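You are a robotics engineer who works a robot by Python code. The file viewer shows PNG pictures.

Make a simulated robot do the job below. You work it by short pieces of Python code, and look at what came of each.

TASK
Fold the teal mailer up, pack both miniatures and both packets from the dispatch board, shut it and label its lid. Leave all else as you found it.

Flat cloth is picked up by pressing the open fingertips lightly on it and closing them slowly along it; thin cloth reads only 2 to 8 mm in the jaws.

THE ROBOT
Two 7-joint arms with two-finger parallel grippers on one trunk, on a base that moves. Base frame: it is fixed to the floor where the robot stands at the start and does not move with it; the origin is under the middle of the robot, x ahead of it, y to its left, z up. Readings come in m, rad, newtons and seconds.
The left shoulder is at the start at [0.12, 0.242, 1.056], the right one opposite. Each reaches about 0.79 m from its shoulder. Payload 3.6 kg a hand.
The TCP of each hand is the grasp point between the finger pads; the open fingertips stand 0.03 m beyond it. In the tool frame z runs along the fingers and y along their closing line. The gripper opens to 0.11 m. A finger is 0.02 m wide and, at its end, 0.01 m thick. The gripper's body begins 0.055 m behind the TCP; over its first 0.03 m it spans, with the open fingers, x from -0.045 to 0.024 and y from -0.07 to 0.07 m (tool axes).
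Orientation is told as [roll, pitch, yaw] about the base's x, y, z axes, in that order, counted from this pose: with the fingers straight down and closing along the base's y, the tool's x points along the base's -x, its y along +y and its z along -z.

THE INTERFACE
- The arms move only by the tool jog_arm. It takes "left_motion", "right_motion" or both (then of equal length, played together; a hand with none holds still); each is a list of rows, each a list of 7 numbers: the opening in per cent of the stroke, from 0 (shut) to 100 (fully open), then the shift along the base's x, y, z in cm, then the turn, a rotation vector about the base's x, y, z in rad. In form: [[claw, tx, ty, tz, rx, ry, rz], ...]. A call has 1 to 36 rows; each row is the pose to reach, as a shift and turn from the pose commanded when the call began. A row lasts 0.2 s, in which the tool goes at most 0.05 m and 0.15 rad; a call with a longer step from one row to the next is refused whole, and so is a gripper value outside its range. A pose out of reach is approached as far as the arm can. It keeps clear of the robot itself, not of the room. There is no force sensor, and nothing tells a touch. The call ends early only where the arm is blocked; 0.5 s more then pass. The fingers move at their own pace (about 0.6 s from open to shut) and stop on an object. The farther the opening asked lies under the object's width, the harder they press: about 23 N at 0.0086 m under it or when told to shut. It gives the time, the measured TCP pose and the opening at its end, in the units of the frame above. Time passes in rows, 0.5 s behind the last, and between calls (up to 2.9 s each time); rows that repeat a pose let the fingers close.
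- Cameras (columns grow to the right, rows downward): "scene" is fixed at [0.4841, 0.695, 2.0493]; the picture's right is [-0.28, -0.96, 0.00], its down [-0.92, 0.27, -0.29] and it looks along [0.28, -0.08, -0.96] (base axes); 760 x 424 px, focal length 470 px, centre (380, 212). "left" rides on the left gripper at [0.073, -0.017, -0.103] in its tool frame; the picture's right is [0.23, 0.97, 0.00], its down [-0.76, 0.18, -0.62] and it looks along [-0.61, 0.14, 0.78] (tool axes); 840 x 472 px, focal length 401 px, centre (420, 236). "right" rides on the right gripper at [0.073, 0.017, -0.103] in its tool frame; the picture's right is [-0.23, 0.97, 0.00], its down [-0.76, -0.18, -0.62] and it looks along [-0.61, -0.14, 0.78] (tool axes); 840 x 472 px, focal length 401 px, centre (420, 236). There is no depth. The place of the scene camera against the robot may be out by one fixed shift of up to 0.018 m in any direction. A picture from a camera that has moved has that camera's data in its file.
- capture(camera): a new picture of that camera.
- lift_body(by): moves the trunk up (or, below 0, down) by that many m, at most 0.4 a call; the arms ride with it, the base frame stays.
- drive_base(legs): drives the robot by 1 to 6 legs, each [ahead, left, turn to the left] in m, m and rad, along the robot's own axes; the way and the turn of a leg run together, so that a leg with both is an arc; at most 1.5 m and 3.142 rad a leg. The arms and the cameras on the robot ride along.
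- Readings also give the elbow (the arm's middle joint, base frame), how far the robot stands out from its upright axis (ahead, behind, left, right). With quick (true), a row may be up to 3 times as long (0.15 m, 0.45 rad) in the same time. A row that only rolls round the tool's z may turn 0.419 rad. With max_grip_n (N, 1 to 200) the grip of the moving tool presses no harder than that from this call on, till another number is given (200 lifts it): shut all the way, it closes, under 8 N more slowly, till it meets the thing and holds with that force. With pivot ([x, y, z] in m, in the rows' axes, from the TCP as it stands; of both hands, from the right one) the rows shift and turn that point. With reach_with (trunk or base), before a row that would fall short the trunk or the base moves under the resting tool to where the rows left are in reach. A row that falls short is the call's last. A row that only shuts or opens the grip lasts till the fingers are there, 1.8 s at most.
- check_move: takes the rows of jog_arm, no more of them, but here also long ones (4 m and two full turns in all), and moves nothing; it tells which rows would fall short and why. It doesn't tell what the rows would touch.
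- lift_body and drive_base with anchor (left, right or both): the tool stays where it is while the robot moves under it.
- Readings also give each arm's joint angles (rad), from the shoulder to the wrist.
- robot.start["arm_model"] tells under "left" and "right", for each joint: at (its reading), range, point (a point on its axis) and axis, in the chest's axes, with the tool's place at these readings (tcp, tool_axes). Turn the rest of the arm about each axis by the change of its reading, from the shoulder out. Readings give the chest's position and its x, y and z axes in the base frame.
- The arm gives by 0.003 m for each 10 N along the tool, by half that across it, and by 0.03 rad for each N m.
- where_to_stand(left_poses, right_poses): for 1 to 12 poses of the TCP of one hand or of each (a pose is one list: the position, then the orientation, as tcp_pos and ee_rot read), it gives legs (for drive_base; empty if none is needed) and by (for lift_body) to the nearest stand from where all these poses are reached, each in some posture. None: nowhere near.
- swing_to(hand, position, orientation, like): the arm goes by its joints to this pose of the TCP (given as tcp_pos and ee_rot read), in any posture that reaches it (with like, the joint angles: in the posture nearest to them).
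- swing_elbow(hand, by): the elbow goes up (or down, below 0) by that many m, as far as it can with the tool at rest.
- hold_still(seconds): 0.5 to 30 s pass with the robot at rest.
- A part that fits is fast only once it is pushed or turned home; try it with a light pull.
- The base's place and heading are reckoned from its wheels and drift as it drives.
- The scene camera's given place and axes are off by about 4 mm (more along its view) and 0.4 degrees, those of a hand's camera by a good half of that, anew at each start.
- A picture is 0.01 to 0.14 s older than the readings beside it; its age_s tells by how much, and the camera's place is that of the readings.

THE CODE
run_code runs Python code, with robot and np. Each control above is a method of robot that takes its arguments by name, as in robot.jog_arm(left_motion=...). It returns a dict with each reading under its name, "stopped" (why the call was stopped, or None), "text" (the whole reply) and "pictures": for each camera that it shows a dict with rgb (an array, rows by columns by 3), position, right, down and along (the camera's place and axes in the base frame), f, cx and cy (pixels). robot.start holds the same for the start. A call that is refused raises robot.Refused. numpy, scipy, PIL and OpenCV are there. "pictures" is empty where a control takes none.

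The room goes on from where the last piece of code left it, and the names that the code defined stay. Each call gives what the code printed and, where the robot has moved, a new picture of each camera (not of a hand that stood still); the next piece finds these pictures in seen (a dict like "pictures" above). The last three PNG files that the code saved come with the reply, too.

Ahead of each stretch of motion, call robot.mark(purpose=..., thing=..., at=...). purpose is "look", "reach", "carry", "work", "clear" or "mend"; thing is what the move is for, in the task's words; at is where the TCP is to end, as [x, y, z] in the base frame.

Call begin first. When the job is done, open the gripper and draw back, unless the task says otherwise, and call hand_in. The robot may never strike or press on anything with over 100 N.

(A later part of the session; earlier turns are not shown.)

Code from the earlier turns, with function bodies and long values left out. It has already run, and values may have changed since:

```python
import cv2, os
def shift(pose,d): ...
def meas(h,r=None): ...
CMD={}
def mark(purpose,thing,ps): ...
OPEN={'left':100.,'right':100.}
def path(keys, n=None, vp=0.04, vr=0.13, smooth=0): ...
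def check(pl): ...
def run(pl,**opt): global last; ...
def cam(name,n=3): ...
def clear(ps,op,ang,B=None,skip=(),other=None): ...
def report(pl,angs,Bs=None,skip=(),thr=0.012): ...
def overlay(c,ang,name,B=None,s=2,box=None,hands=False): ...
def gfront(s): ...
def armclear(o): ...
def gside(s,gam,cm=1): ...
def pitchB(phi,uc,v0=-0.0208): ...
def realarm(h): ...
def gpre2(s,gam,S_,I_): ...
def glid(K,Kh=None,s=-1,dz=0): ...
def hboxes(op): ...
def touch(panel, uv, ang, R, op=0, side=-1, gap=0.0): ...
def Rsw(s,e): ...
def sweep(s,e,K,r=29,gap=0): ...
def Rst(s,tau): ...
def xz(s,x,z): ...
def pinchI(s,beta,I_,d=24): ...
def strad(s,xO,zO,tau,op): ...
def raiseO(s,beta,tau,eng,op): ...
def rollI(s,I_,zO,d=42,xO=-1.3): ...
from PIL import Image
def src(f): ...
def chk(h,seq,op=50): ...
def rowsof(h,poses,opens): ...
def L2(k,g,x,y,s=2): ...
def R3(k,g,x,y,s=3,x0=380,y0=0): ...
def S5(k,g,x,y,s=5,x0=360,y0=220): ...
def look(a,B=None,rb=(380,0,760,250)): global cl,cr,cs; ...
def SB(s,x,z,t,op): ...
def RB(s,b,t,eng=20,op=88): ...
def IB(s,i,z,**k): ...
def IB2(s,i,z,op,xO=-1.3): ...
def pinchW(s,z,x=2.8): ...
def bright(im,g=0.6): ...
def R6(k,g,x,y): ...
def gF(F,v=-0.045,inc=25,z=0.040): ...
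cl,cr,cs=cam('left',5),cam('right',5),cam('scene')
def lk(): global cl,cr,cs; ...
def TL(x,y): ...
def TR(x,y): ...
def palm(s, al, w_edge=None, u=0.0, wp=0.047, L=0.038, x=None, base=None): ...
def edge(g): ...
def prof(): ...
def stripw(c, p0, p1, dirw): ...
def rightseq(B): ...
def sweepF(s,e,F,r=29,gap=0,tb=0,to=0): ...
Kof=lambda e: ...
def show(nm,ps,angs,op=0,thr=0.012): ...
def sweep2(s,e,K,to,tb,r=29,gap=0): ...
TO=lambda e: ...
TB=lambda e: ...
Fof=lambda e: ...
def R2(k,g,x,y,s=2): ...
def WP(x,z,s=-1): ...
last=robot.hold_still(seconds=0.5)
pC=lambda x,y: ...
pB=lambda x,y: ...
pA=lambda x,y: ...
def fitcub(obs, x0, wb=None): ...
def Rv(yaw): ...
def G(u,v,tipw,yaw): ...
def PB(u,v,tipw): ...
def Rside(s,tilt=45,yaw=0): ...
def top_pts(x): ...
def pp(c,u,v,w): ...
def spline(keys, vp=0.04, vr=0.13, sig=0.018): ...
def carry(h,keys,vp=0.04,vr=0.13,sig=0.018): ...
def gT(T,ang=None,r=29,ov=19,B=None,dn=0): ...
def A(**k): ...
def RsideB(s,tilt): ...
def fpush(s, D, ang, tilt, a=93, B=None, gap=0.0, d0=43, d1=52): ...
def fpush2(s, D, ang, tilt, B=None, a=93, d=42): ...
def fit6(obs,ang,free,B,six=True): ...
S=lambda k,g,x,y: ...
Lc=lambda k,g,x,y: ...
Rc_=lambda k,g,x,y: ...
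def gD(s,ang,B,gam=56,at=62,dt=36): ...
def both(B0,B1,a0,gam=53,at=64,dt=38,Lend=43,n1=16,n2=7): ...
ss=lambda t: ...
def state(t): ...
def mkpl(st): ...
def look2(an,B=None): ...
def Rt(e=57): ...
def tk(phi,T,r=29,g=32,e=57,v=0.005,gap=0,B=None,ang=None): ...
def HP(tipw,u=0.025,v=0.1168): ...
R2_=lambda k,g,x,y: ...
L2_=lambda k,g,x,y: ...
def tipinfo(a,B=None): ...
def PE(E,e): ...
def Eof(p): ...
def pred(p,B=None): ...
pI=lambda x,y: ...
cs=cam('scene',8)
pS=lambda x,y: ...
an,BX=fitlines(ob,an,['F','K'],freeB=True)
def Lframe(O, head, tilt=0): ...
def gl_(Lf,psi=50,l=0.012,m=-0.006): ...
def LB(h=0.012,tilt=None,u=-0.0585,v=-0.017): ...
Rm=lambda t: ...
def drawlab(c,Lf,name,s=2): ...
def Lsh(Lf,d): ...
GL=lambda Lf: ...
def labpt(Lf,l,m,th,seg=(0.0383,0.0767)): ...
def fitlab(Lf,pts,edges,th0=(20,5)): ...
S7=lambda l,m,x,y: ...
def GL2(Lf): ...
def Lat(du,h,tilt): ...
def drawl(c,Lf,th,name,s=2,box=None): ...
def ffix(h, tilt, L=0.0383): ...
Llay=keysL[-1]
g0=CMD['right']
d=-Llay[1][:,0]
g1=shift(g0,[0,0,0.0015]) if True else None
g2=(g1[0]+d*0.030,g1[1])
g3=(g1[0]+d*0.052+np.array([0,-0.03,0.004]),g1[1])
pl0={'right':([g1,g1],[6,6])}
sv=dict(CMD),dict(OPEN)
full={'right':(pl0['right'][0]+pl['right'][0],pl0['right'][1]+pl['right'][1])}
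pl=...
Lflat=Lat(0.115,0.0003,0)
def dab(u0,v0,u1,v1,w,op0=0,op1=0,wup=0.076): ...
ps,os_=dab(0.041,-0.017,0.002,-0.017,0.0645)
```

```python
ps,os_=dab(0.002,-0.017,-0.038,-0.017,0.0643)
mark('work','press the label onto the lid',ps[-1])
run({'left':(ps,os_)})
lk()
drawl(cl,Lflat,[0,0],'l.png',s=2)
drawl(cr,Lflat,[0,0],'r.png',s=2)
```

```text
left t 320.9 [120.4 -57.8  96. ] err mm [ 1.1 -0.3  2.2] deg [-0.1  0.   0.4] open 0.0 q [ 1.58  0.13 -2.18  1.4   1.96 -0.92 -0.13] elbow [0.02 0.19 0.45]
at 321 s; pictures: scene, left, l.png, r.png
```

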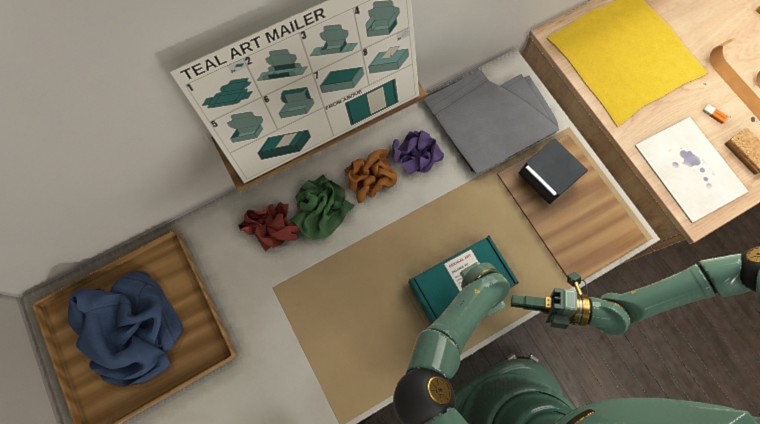

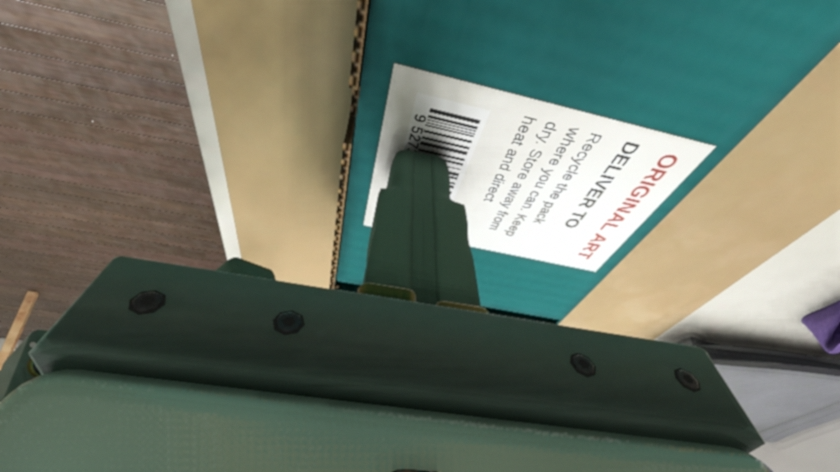

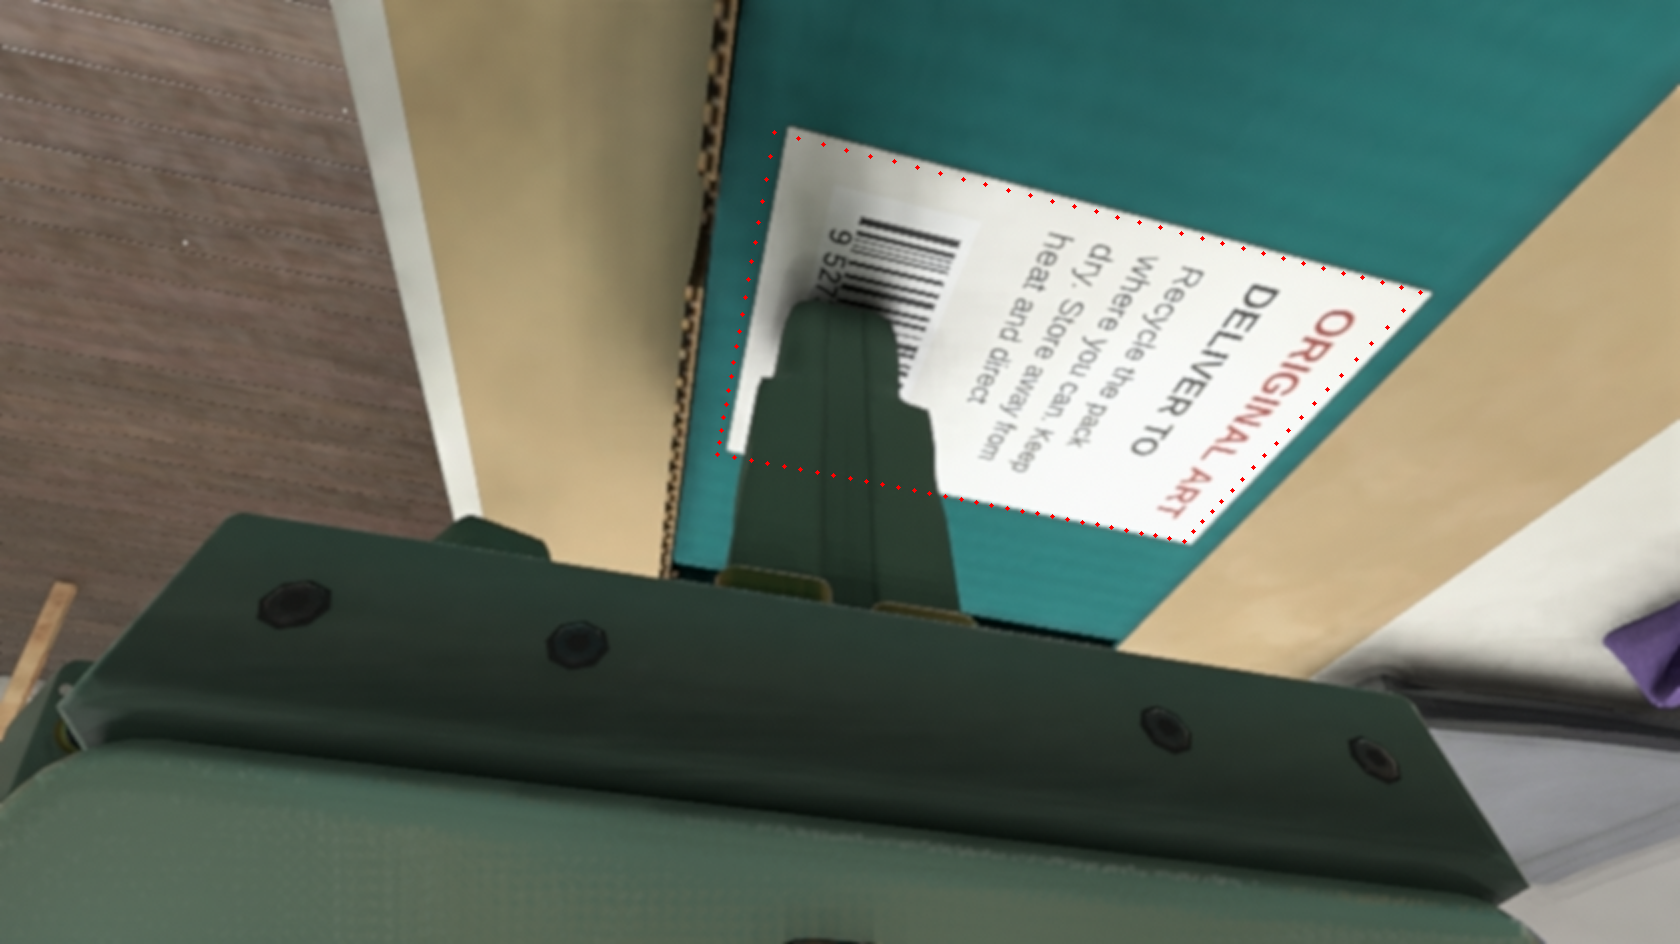

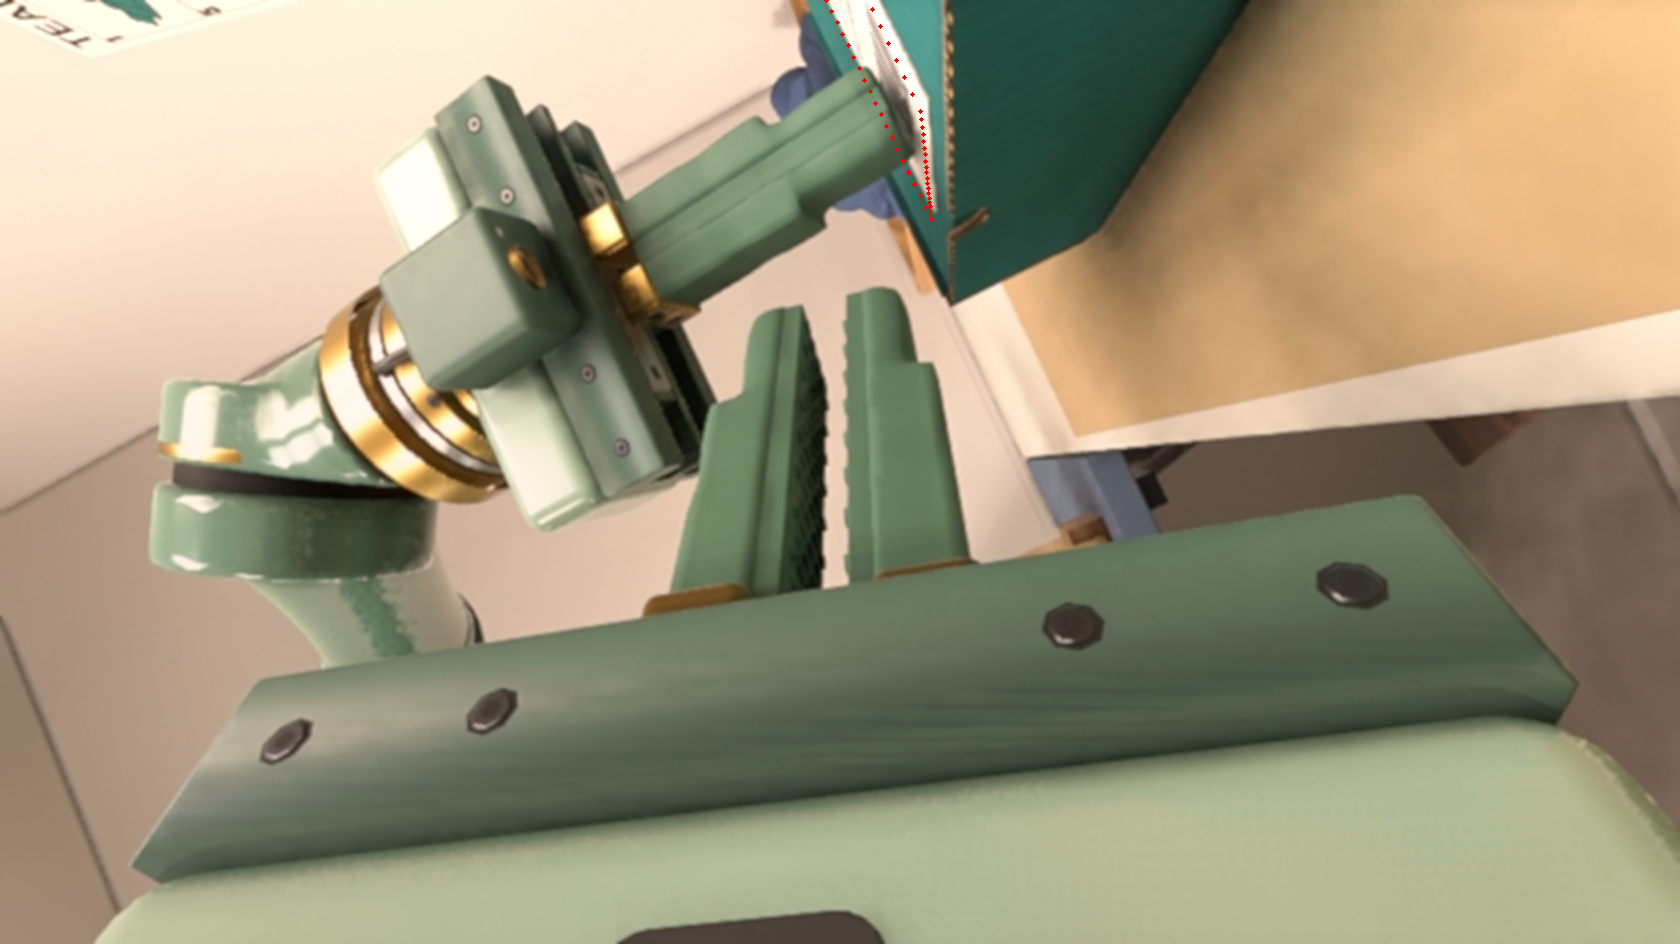

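```python
w_=0.0632
psA=[HP(0.069,-0.038,-0.017),HP(0.077,-0.033,-0.021),HP(0.080,-0.018,-0.034),HP(0.079,-0.004,-0.047),HP(0.076,0.002,-0.052),HP(0.072,0.002,-0.052),HP(0.069,0.002,-0.052),HP(0.066,0.002,-0.052),HP(w_,0.002,-0.052),HP(w_,0.002,-0.052)]
osA=[0,25,55,72,72,72,72,72,72,72]
psB,osB=dab(0.002,-0.052,0.002,-0.001,w_,72,72)
report({'left':(psA+psB,osA+osB)},an,thr=0.04)
mark('work','press the label corners onto the lid',psA[-1])
run({'left':(psA,osA)})
lk()
drawl(cl,Lflat,[0,0],'l.png',s=2)
e=meas('left')[0]-CMD['left'][0]
if not last['stopped'] and e[2]<0.008:
    mark('work','press the label corners onto the lid',psB[-1])
    run({'left':(psB,osB)})
lk()
drawl(cl,Lflat,[0,0],'l2.png',s=2)
drawl(cr,Lflat,[0,0],'r.png',s=2)
```

```text
left 18 {'F': (13.7, 'tip-', 1), 'L': (-3.2, 'tip+', 8), 'T': (10.6, 'tip-', 1), 'hand': (29.0, 'fin-', 3), 'K': (16.1, 'tip+', 8), 'Dr': (39.3, 'tip+', 8)}
left t 323.0 [159.2 -94.1  97. ] err mm [ 0.5 -0.9  4.3] deg [ 0.  -0.4  0.3] open 0.0792 q [ 1.49 -0.   -2.09  1.08  2.08 -1.05 -0.27] elbow [0.02 0.15 0.42]
left t 324.7 [157.8 -42.   97.6] err mm [-1.8  0.2  4.9] deg [-0.1 -0.3  0.4] open 0.0789 q [ 1.53  0.14 -2.12  1.22  2.05 -1.   -0.3 ] elbow [0.02 0.2  0.43]
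at 325 s; pictures: scene, left, l.png, l2.png, r.png
```

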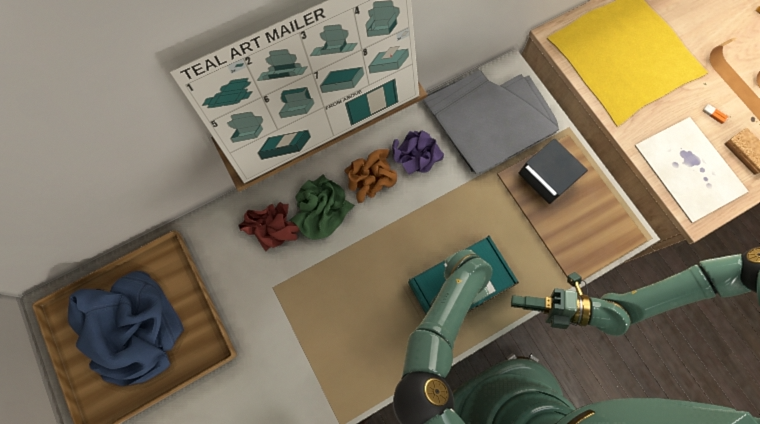

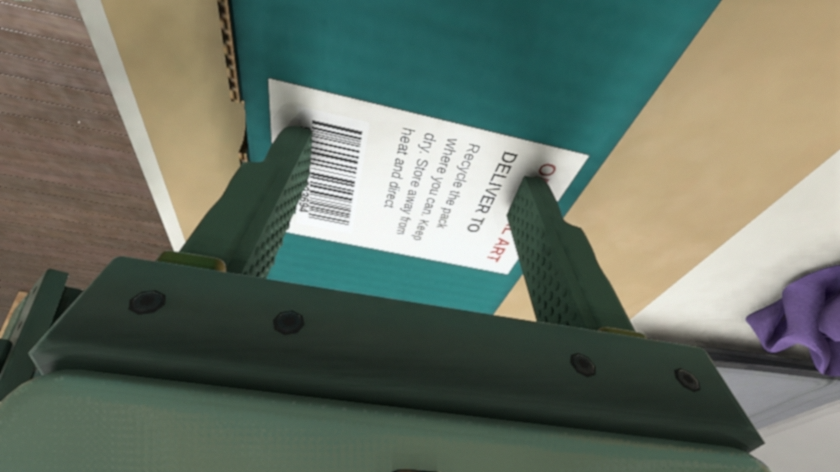

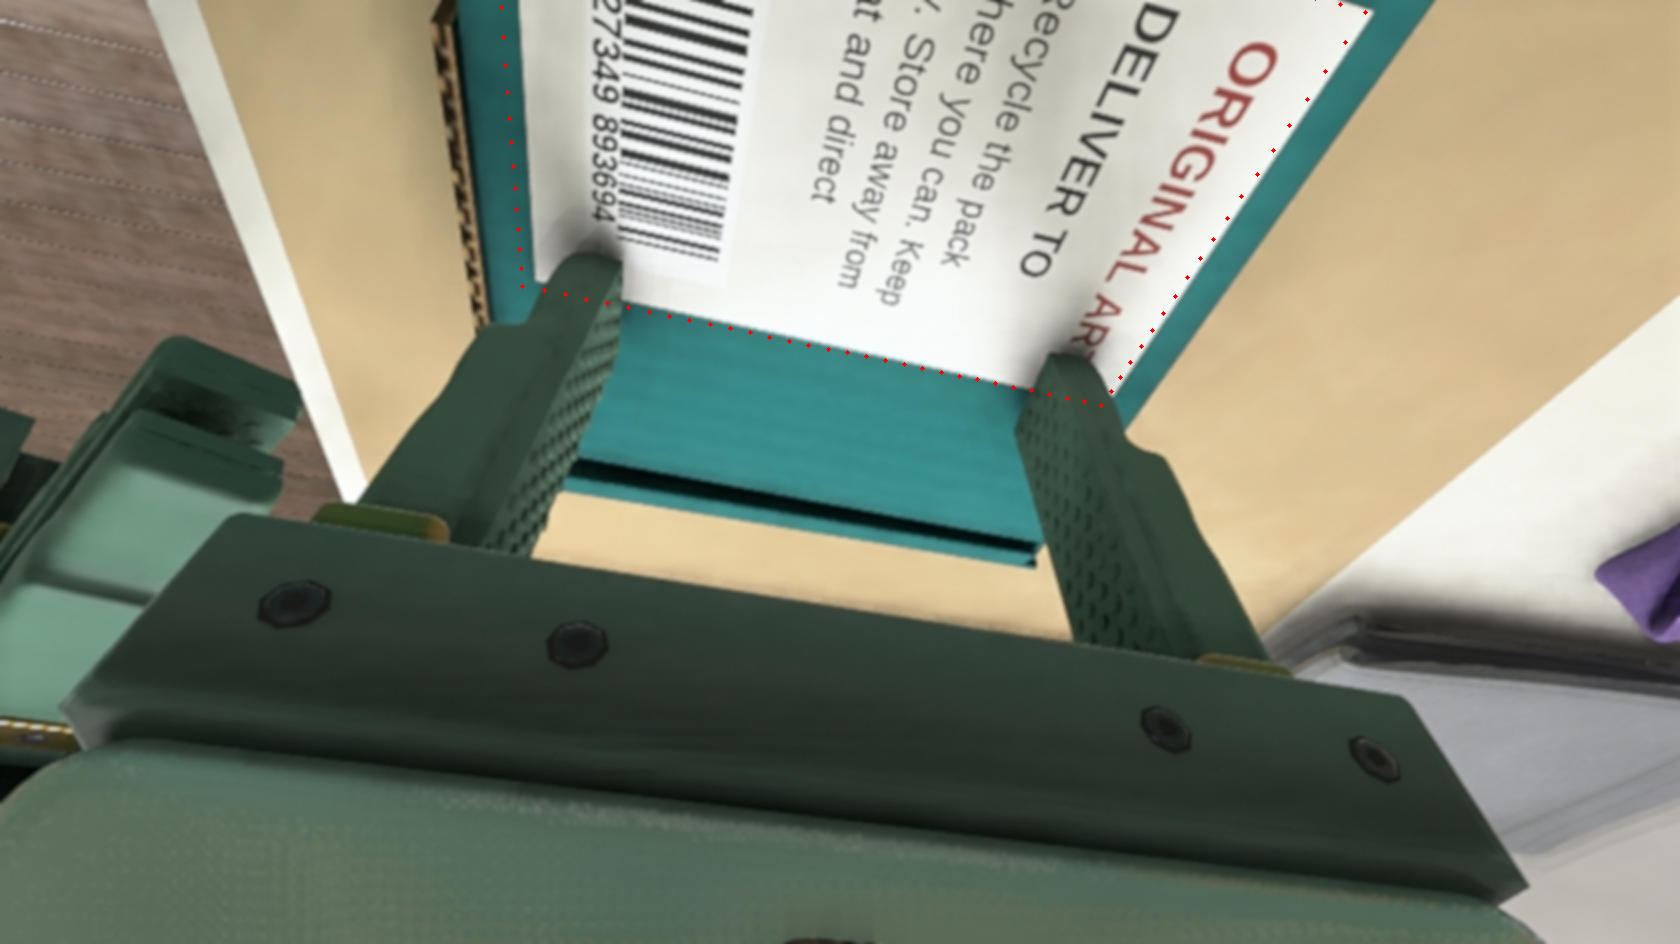

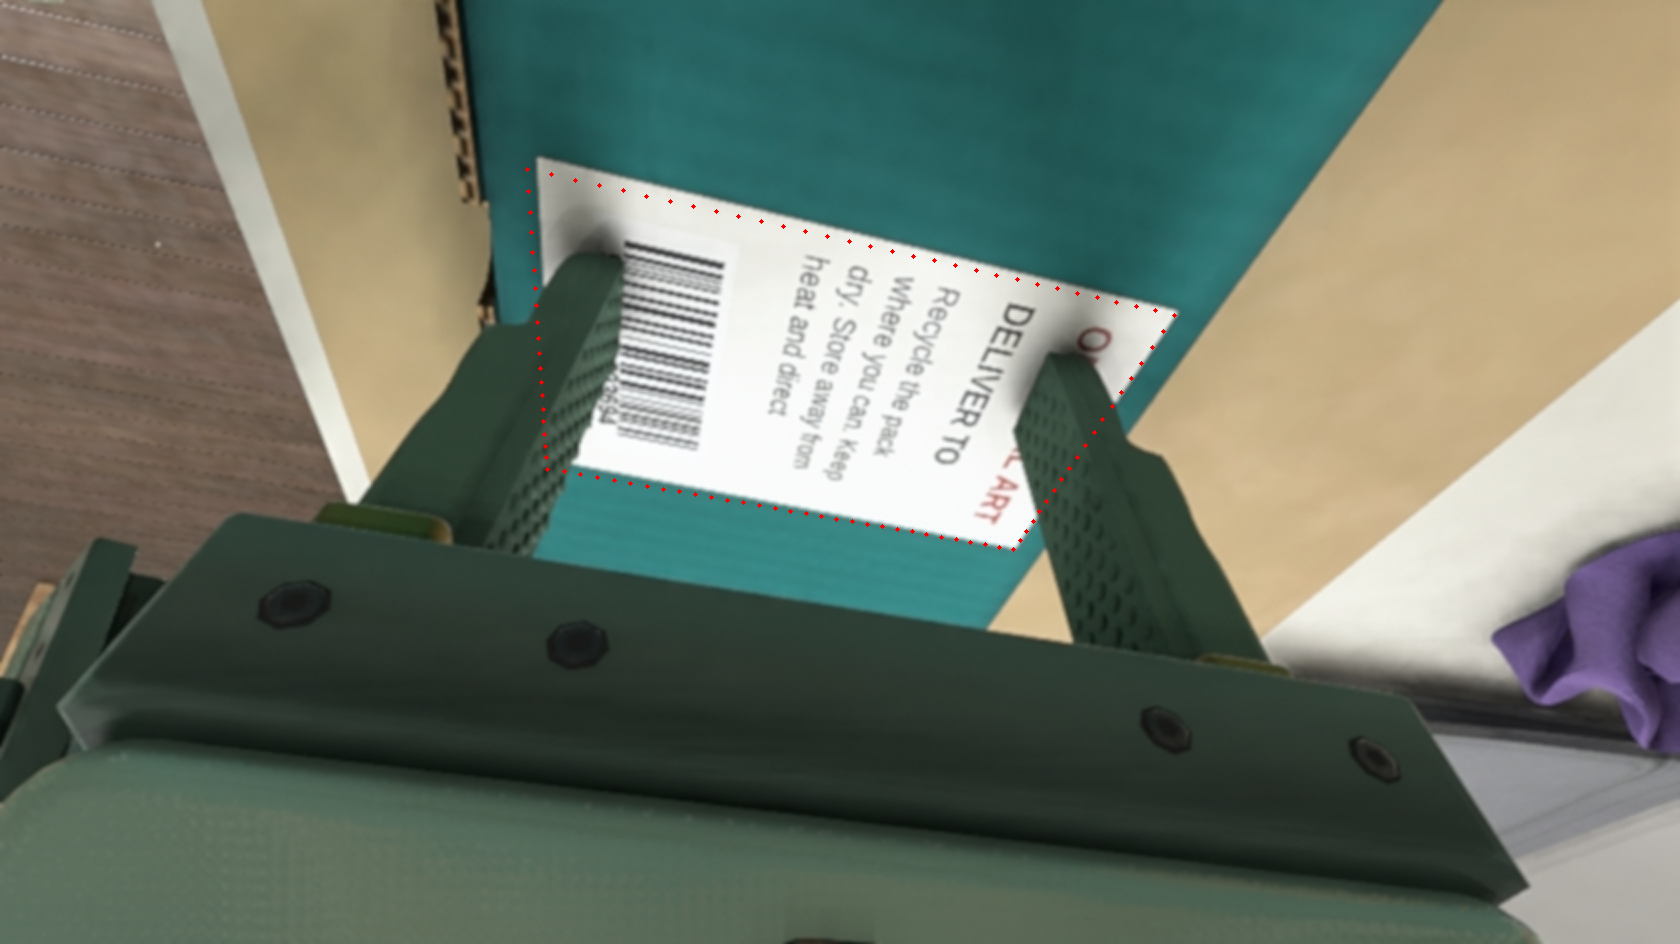

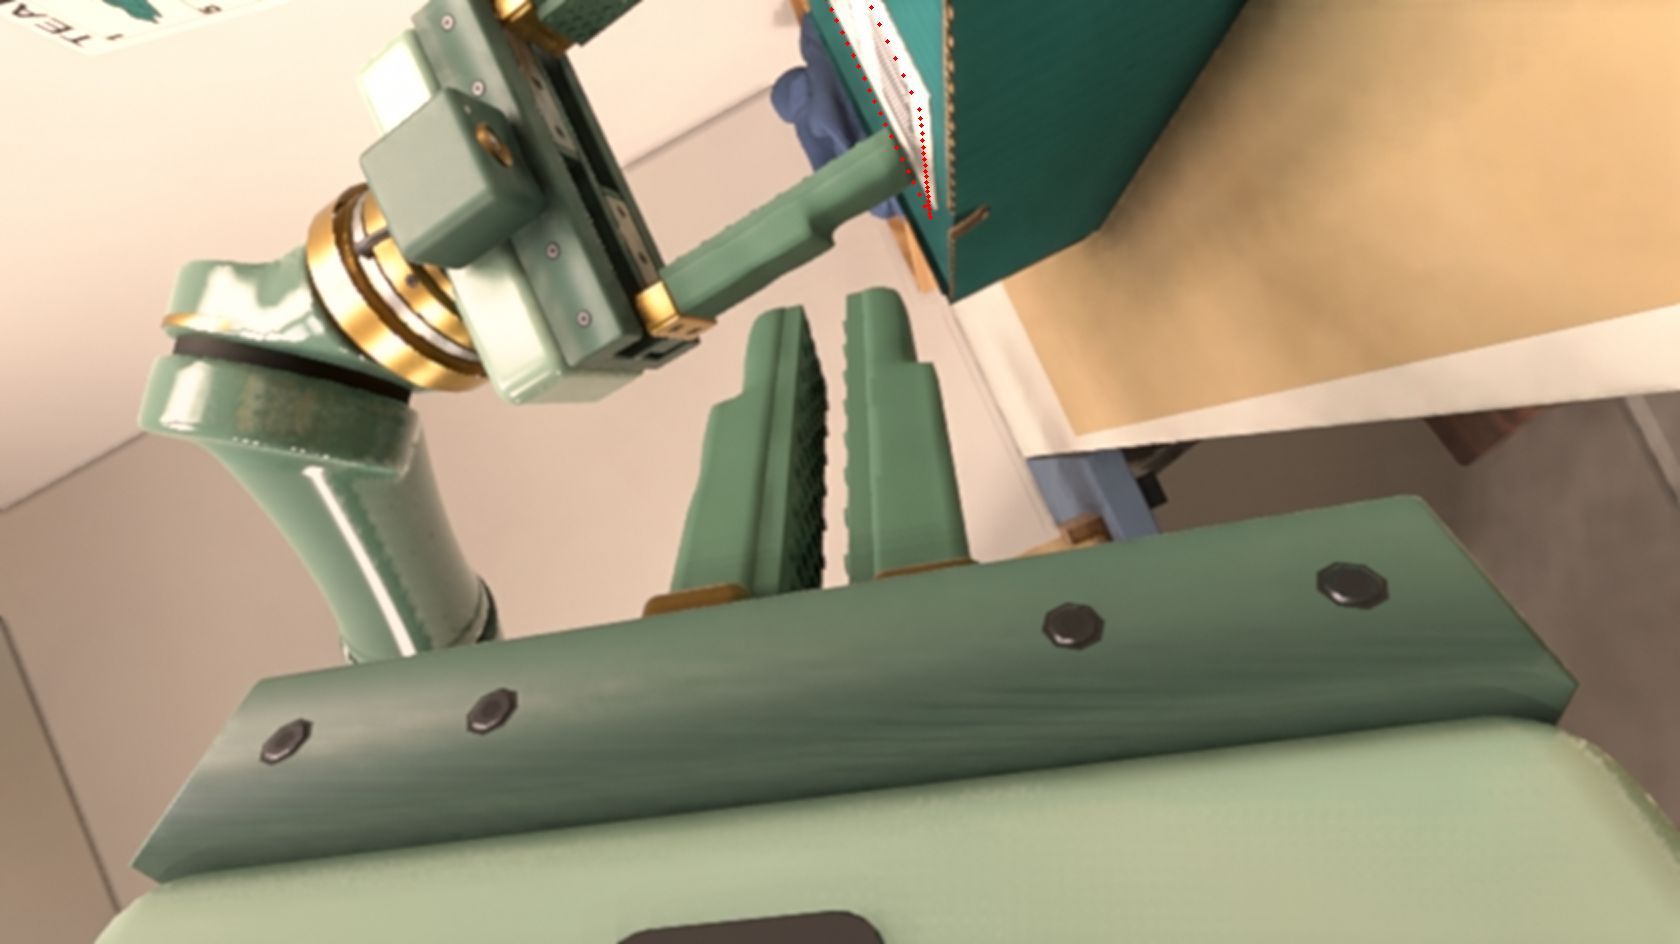

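```python
l0=CMD['left'];r0=CMD['right']
l1=shift(l0,[0,0,0.022]);l2=shift(l0,[-0.01,0.06,0.085]);l3=(np.array([0.12,0.16,0.22]),l0[1])
r1=shift(r0,[-0.008,-0.012,0.008]);r2=shift(r0,[-0.02,-0.055,0.05]);r3=shift(r0,[-0.025,-0.12,0.10])
pl=path({'left':[(l1,72),(l2,85),(l3,100)],'right':[(r1,6),(r2,45),(r3,100)]},vp=0.03)
report(pl,an,thr=0.04)
r=check(pl)
print(len(pl['left'][0]))
```

```text
left 10 {'F': (21.5, 'tip-', 0), 'K': (19.8, 'tip+', 0), 'L': (10.6, 'tip+', 0), 'T': (16.7, 'tip-', 0)}
right 10 {'F': (36.2, 'tip+', 0)}
every row is in reach
10
at 325 s; pictures: scene
```

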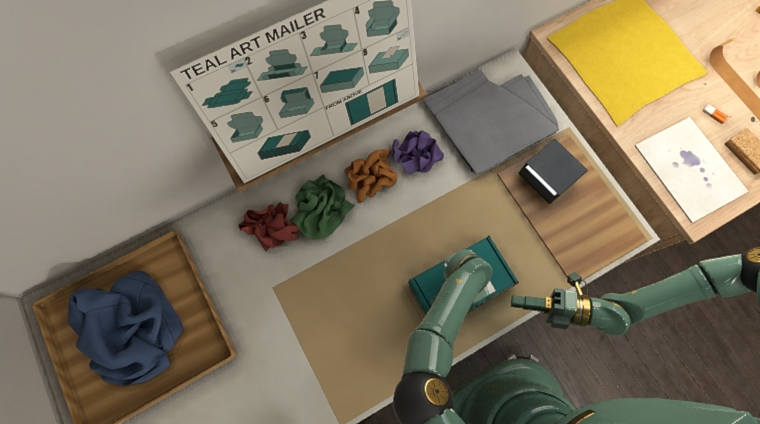

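```python
mark('clear','labelled mailer',l3)
run(pl)
lk()
Image.fromarray(cs['rgb']).resize((1520,848),Image.BICUBIC).save('s.png')
overlay(cs,an,'a.png',s=5,box=(360,190,580,390))
Image.fromarray(cl['rgb']).resize((1680,944),Image.BICUBIC).save('l.png')
```

```text
left t 327.2 [119.2 160.  220.6] err mm [-0.8 -0.   0.6] deg [-0.1  0.1  0.4] open 0.109 q [ 1.89  0.81 -2.18  1.8   2.11 -1.17 -0.4 ] elbow [-0.06  0.38  0.53]
right t 327.2 [  21.5 -252.2  204. ] err mm [ 0.6 -1.  -1. ] deg [-0.1 -0.   0. ] open 0.1096 q [ 1.08  1.28 -1.97  2.17 -1.62 -0.58  1.46] elbow [-0.2  -0.6   0.41]
at 327 s; pictures: scene, right, left, s.png, a.png, l.png
```

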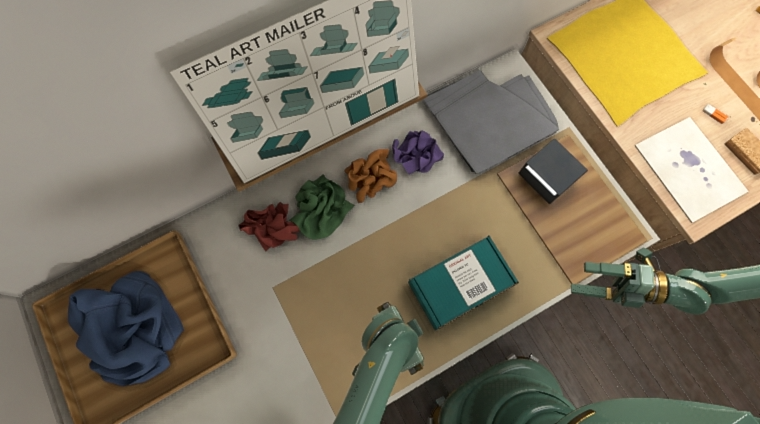

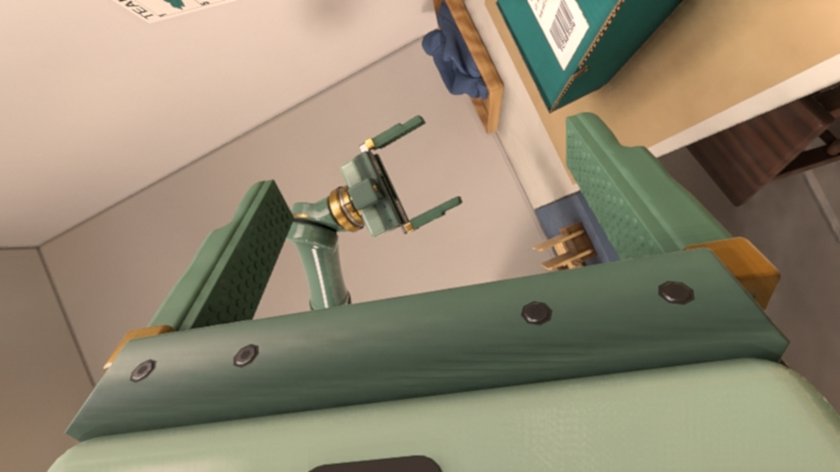

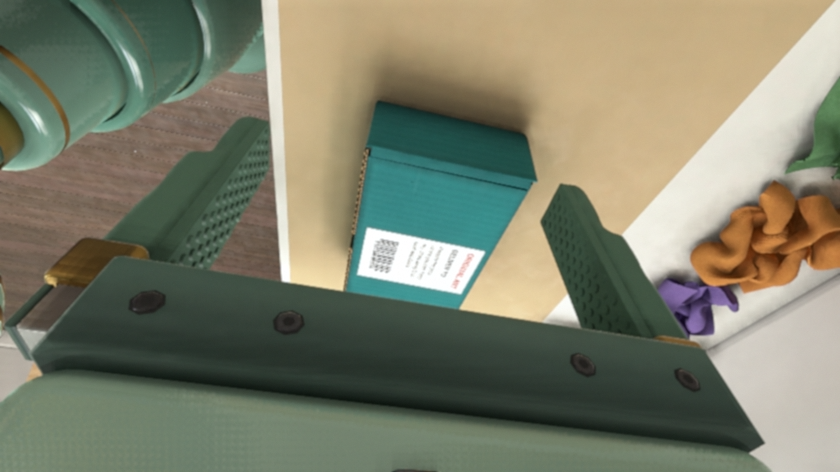

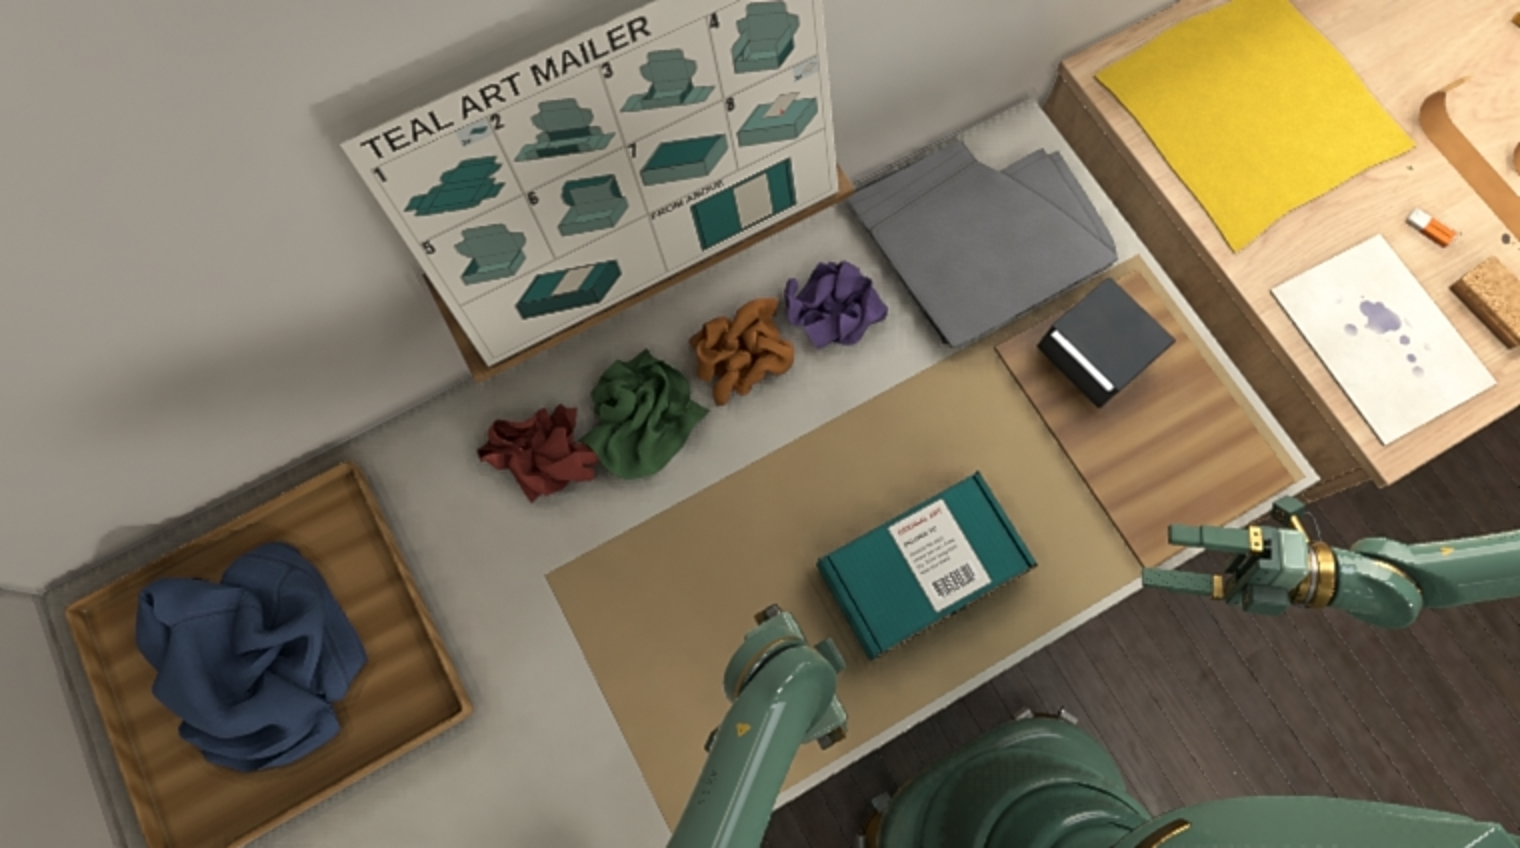

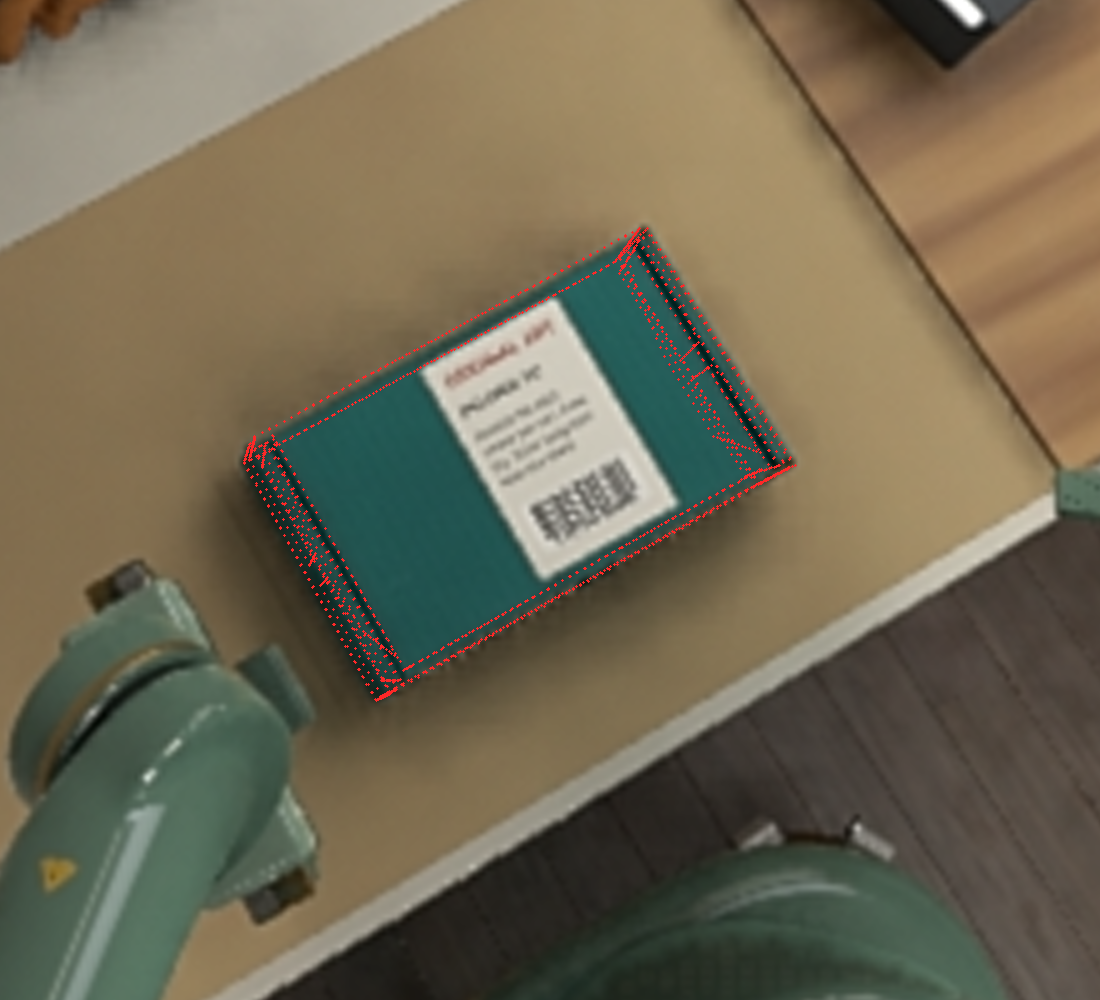

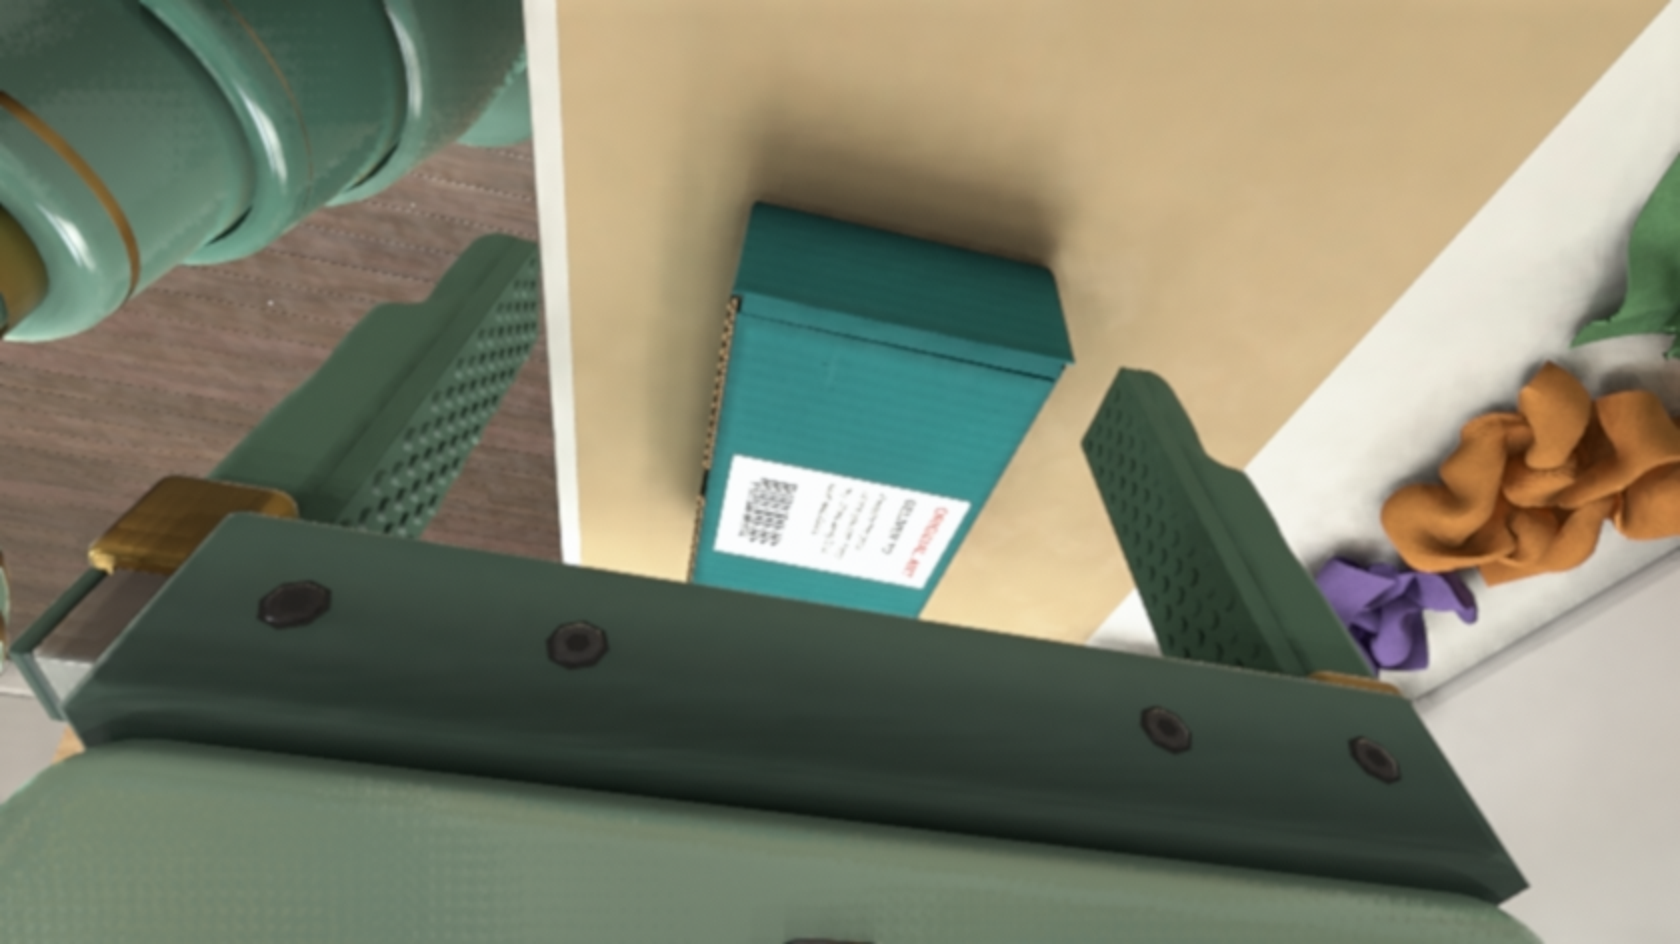

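```python
a0=robot.start['pictures']['scene']['rgb'];a1=robot.capture(camera='scene')['pictures']['scene']['rgb']
d=np.abs(cv2.GaussianBlur(a0,(3,3),0).astype(int)-cv2.GaussianBlur(a1,(3,3),0).astype(int)).max(2)
dd=np.repeat(np.clip(d*3,0,255).astype(np.uint8)[...,None],3,2)
Image.fromarray(np.vstack([a0,a1,dd])).resize((1140,1908),Image.BICUBIC).save('cmp.png')
c=cam('right',4);Image.fromarray(c['rgb'][0:160,470:720]).resize((1250,800),Image.BICUBIC).save('r.png')
```

```text
at 327 s; pictures: cmp.png, r.png
```

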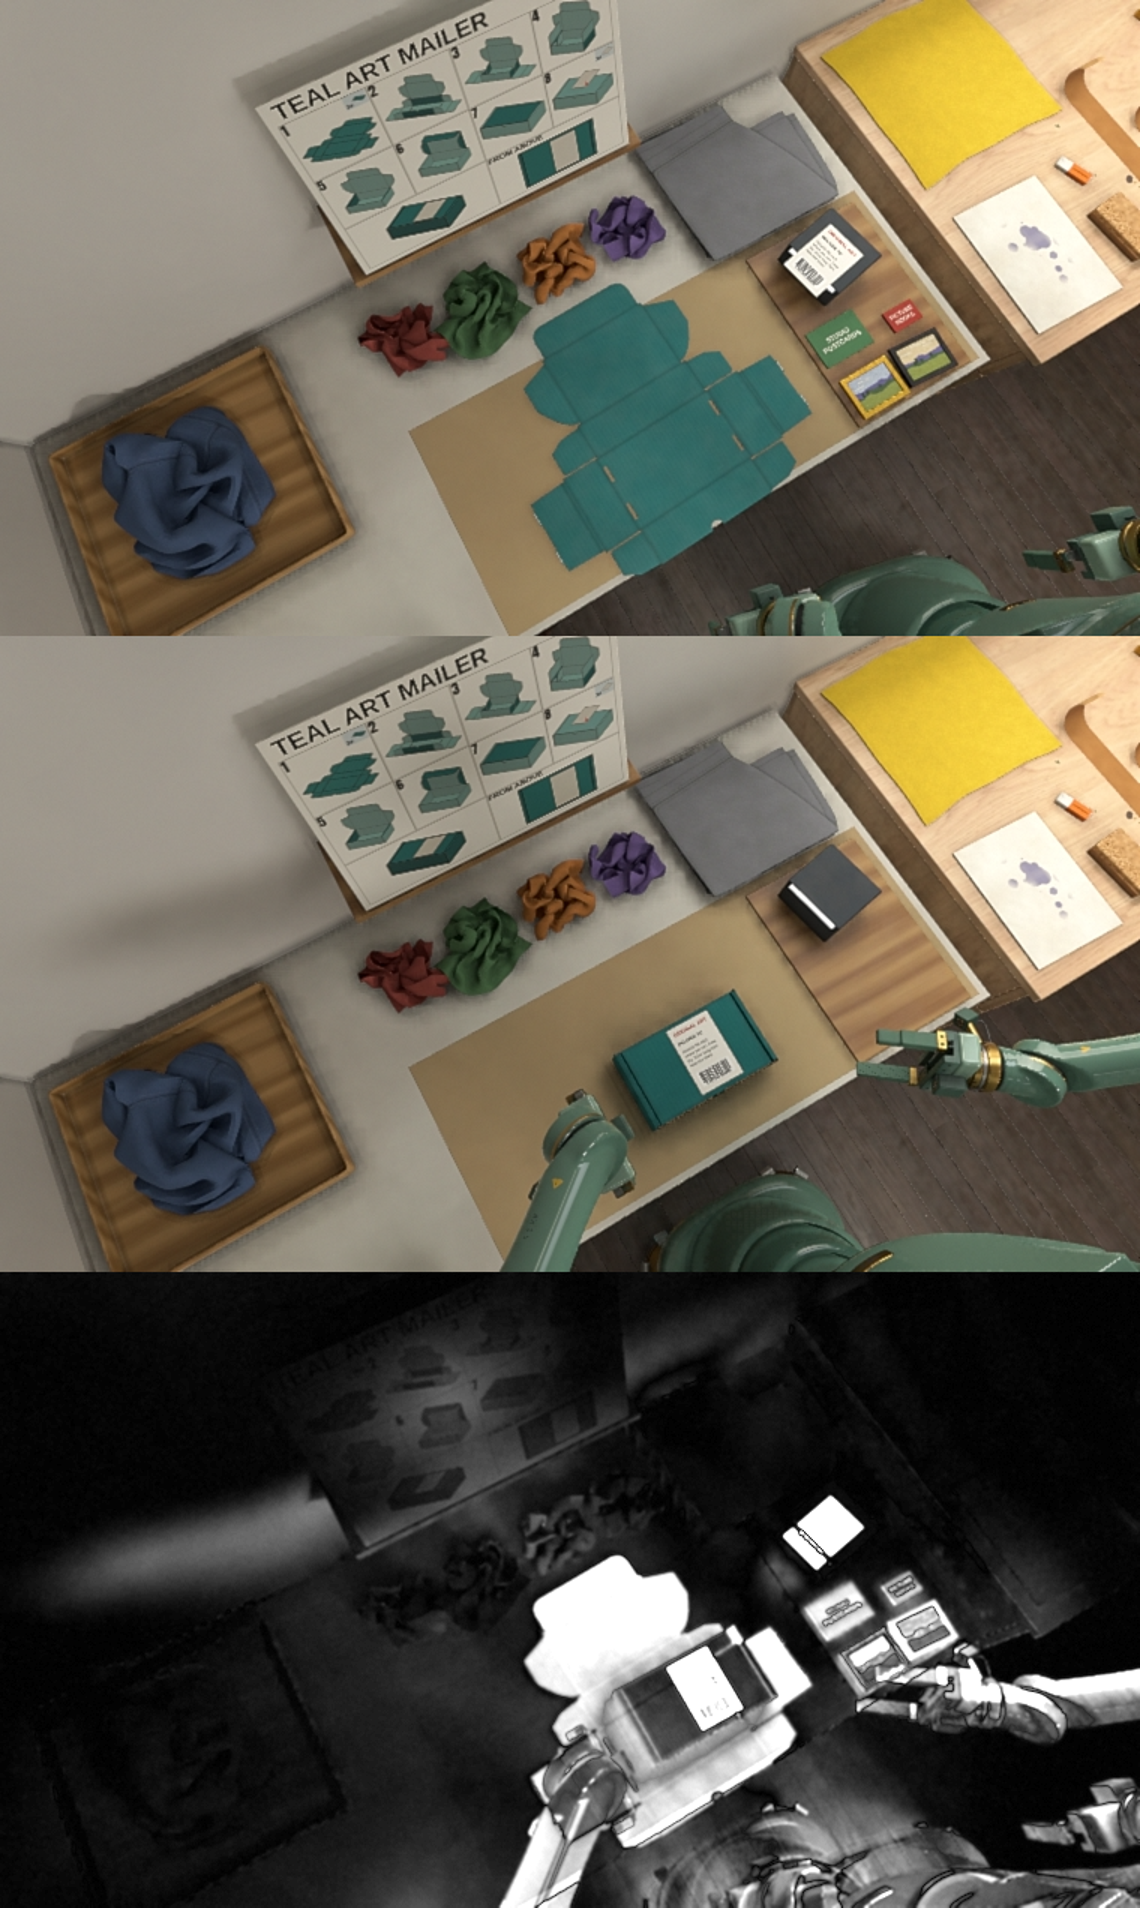

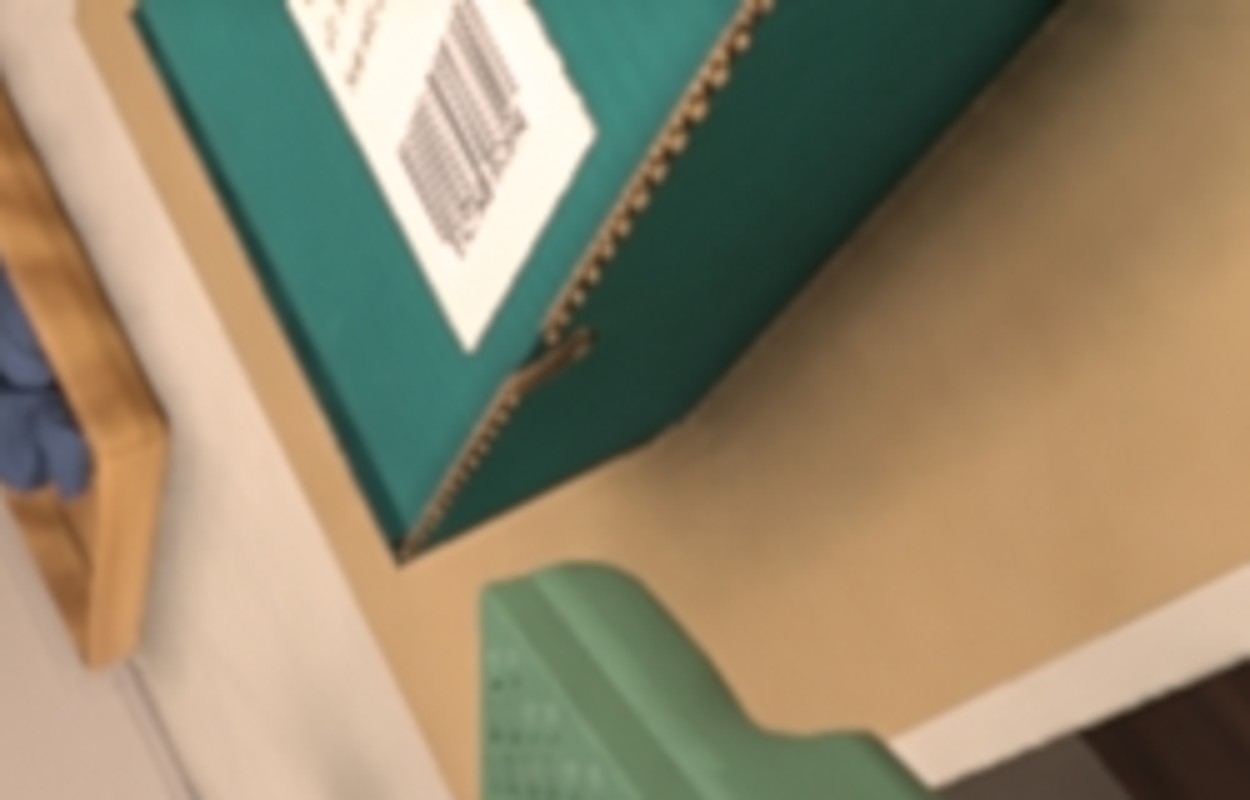

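Request:
hand_in()

```text
Handed in.
```

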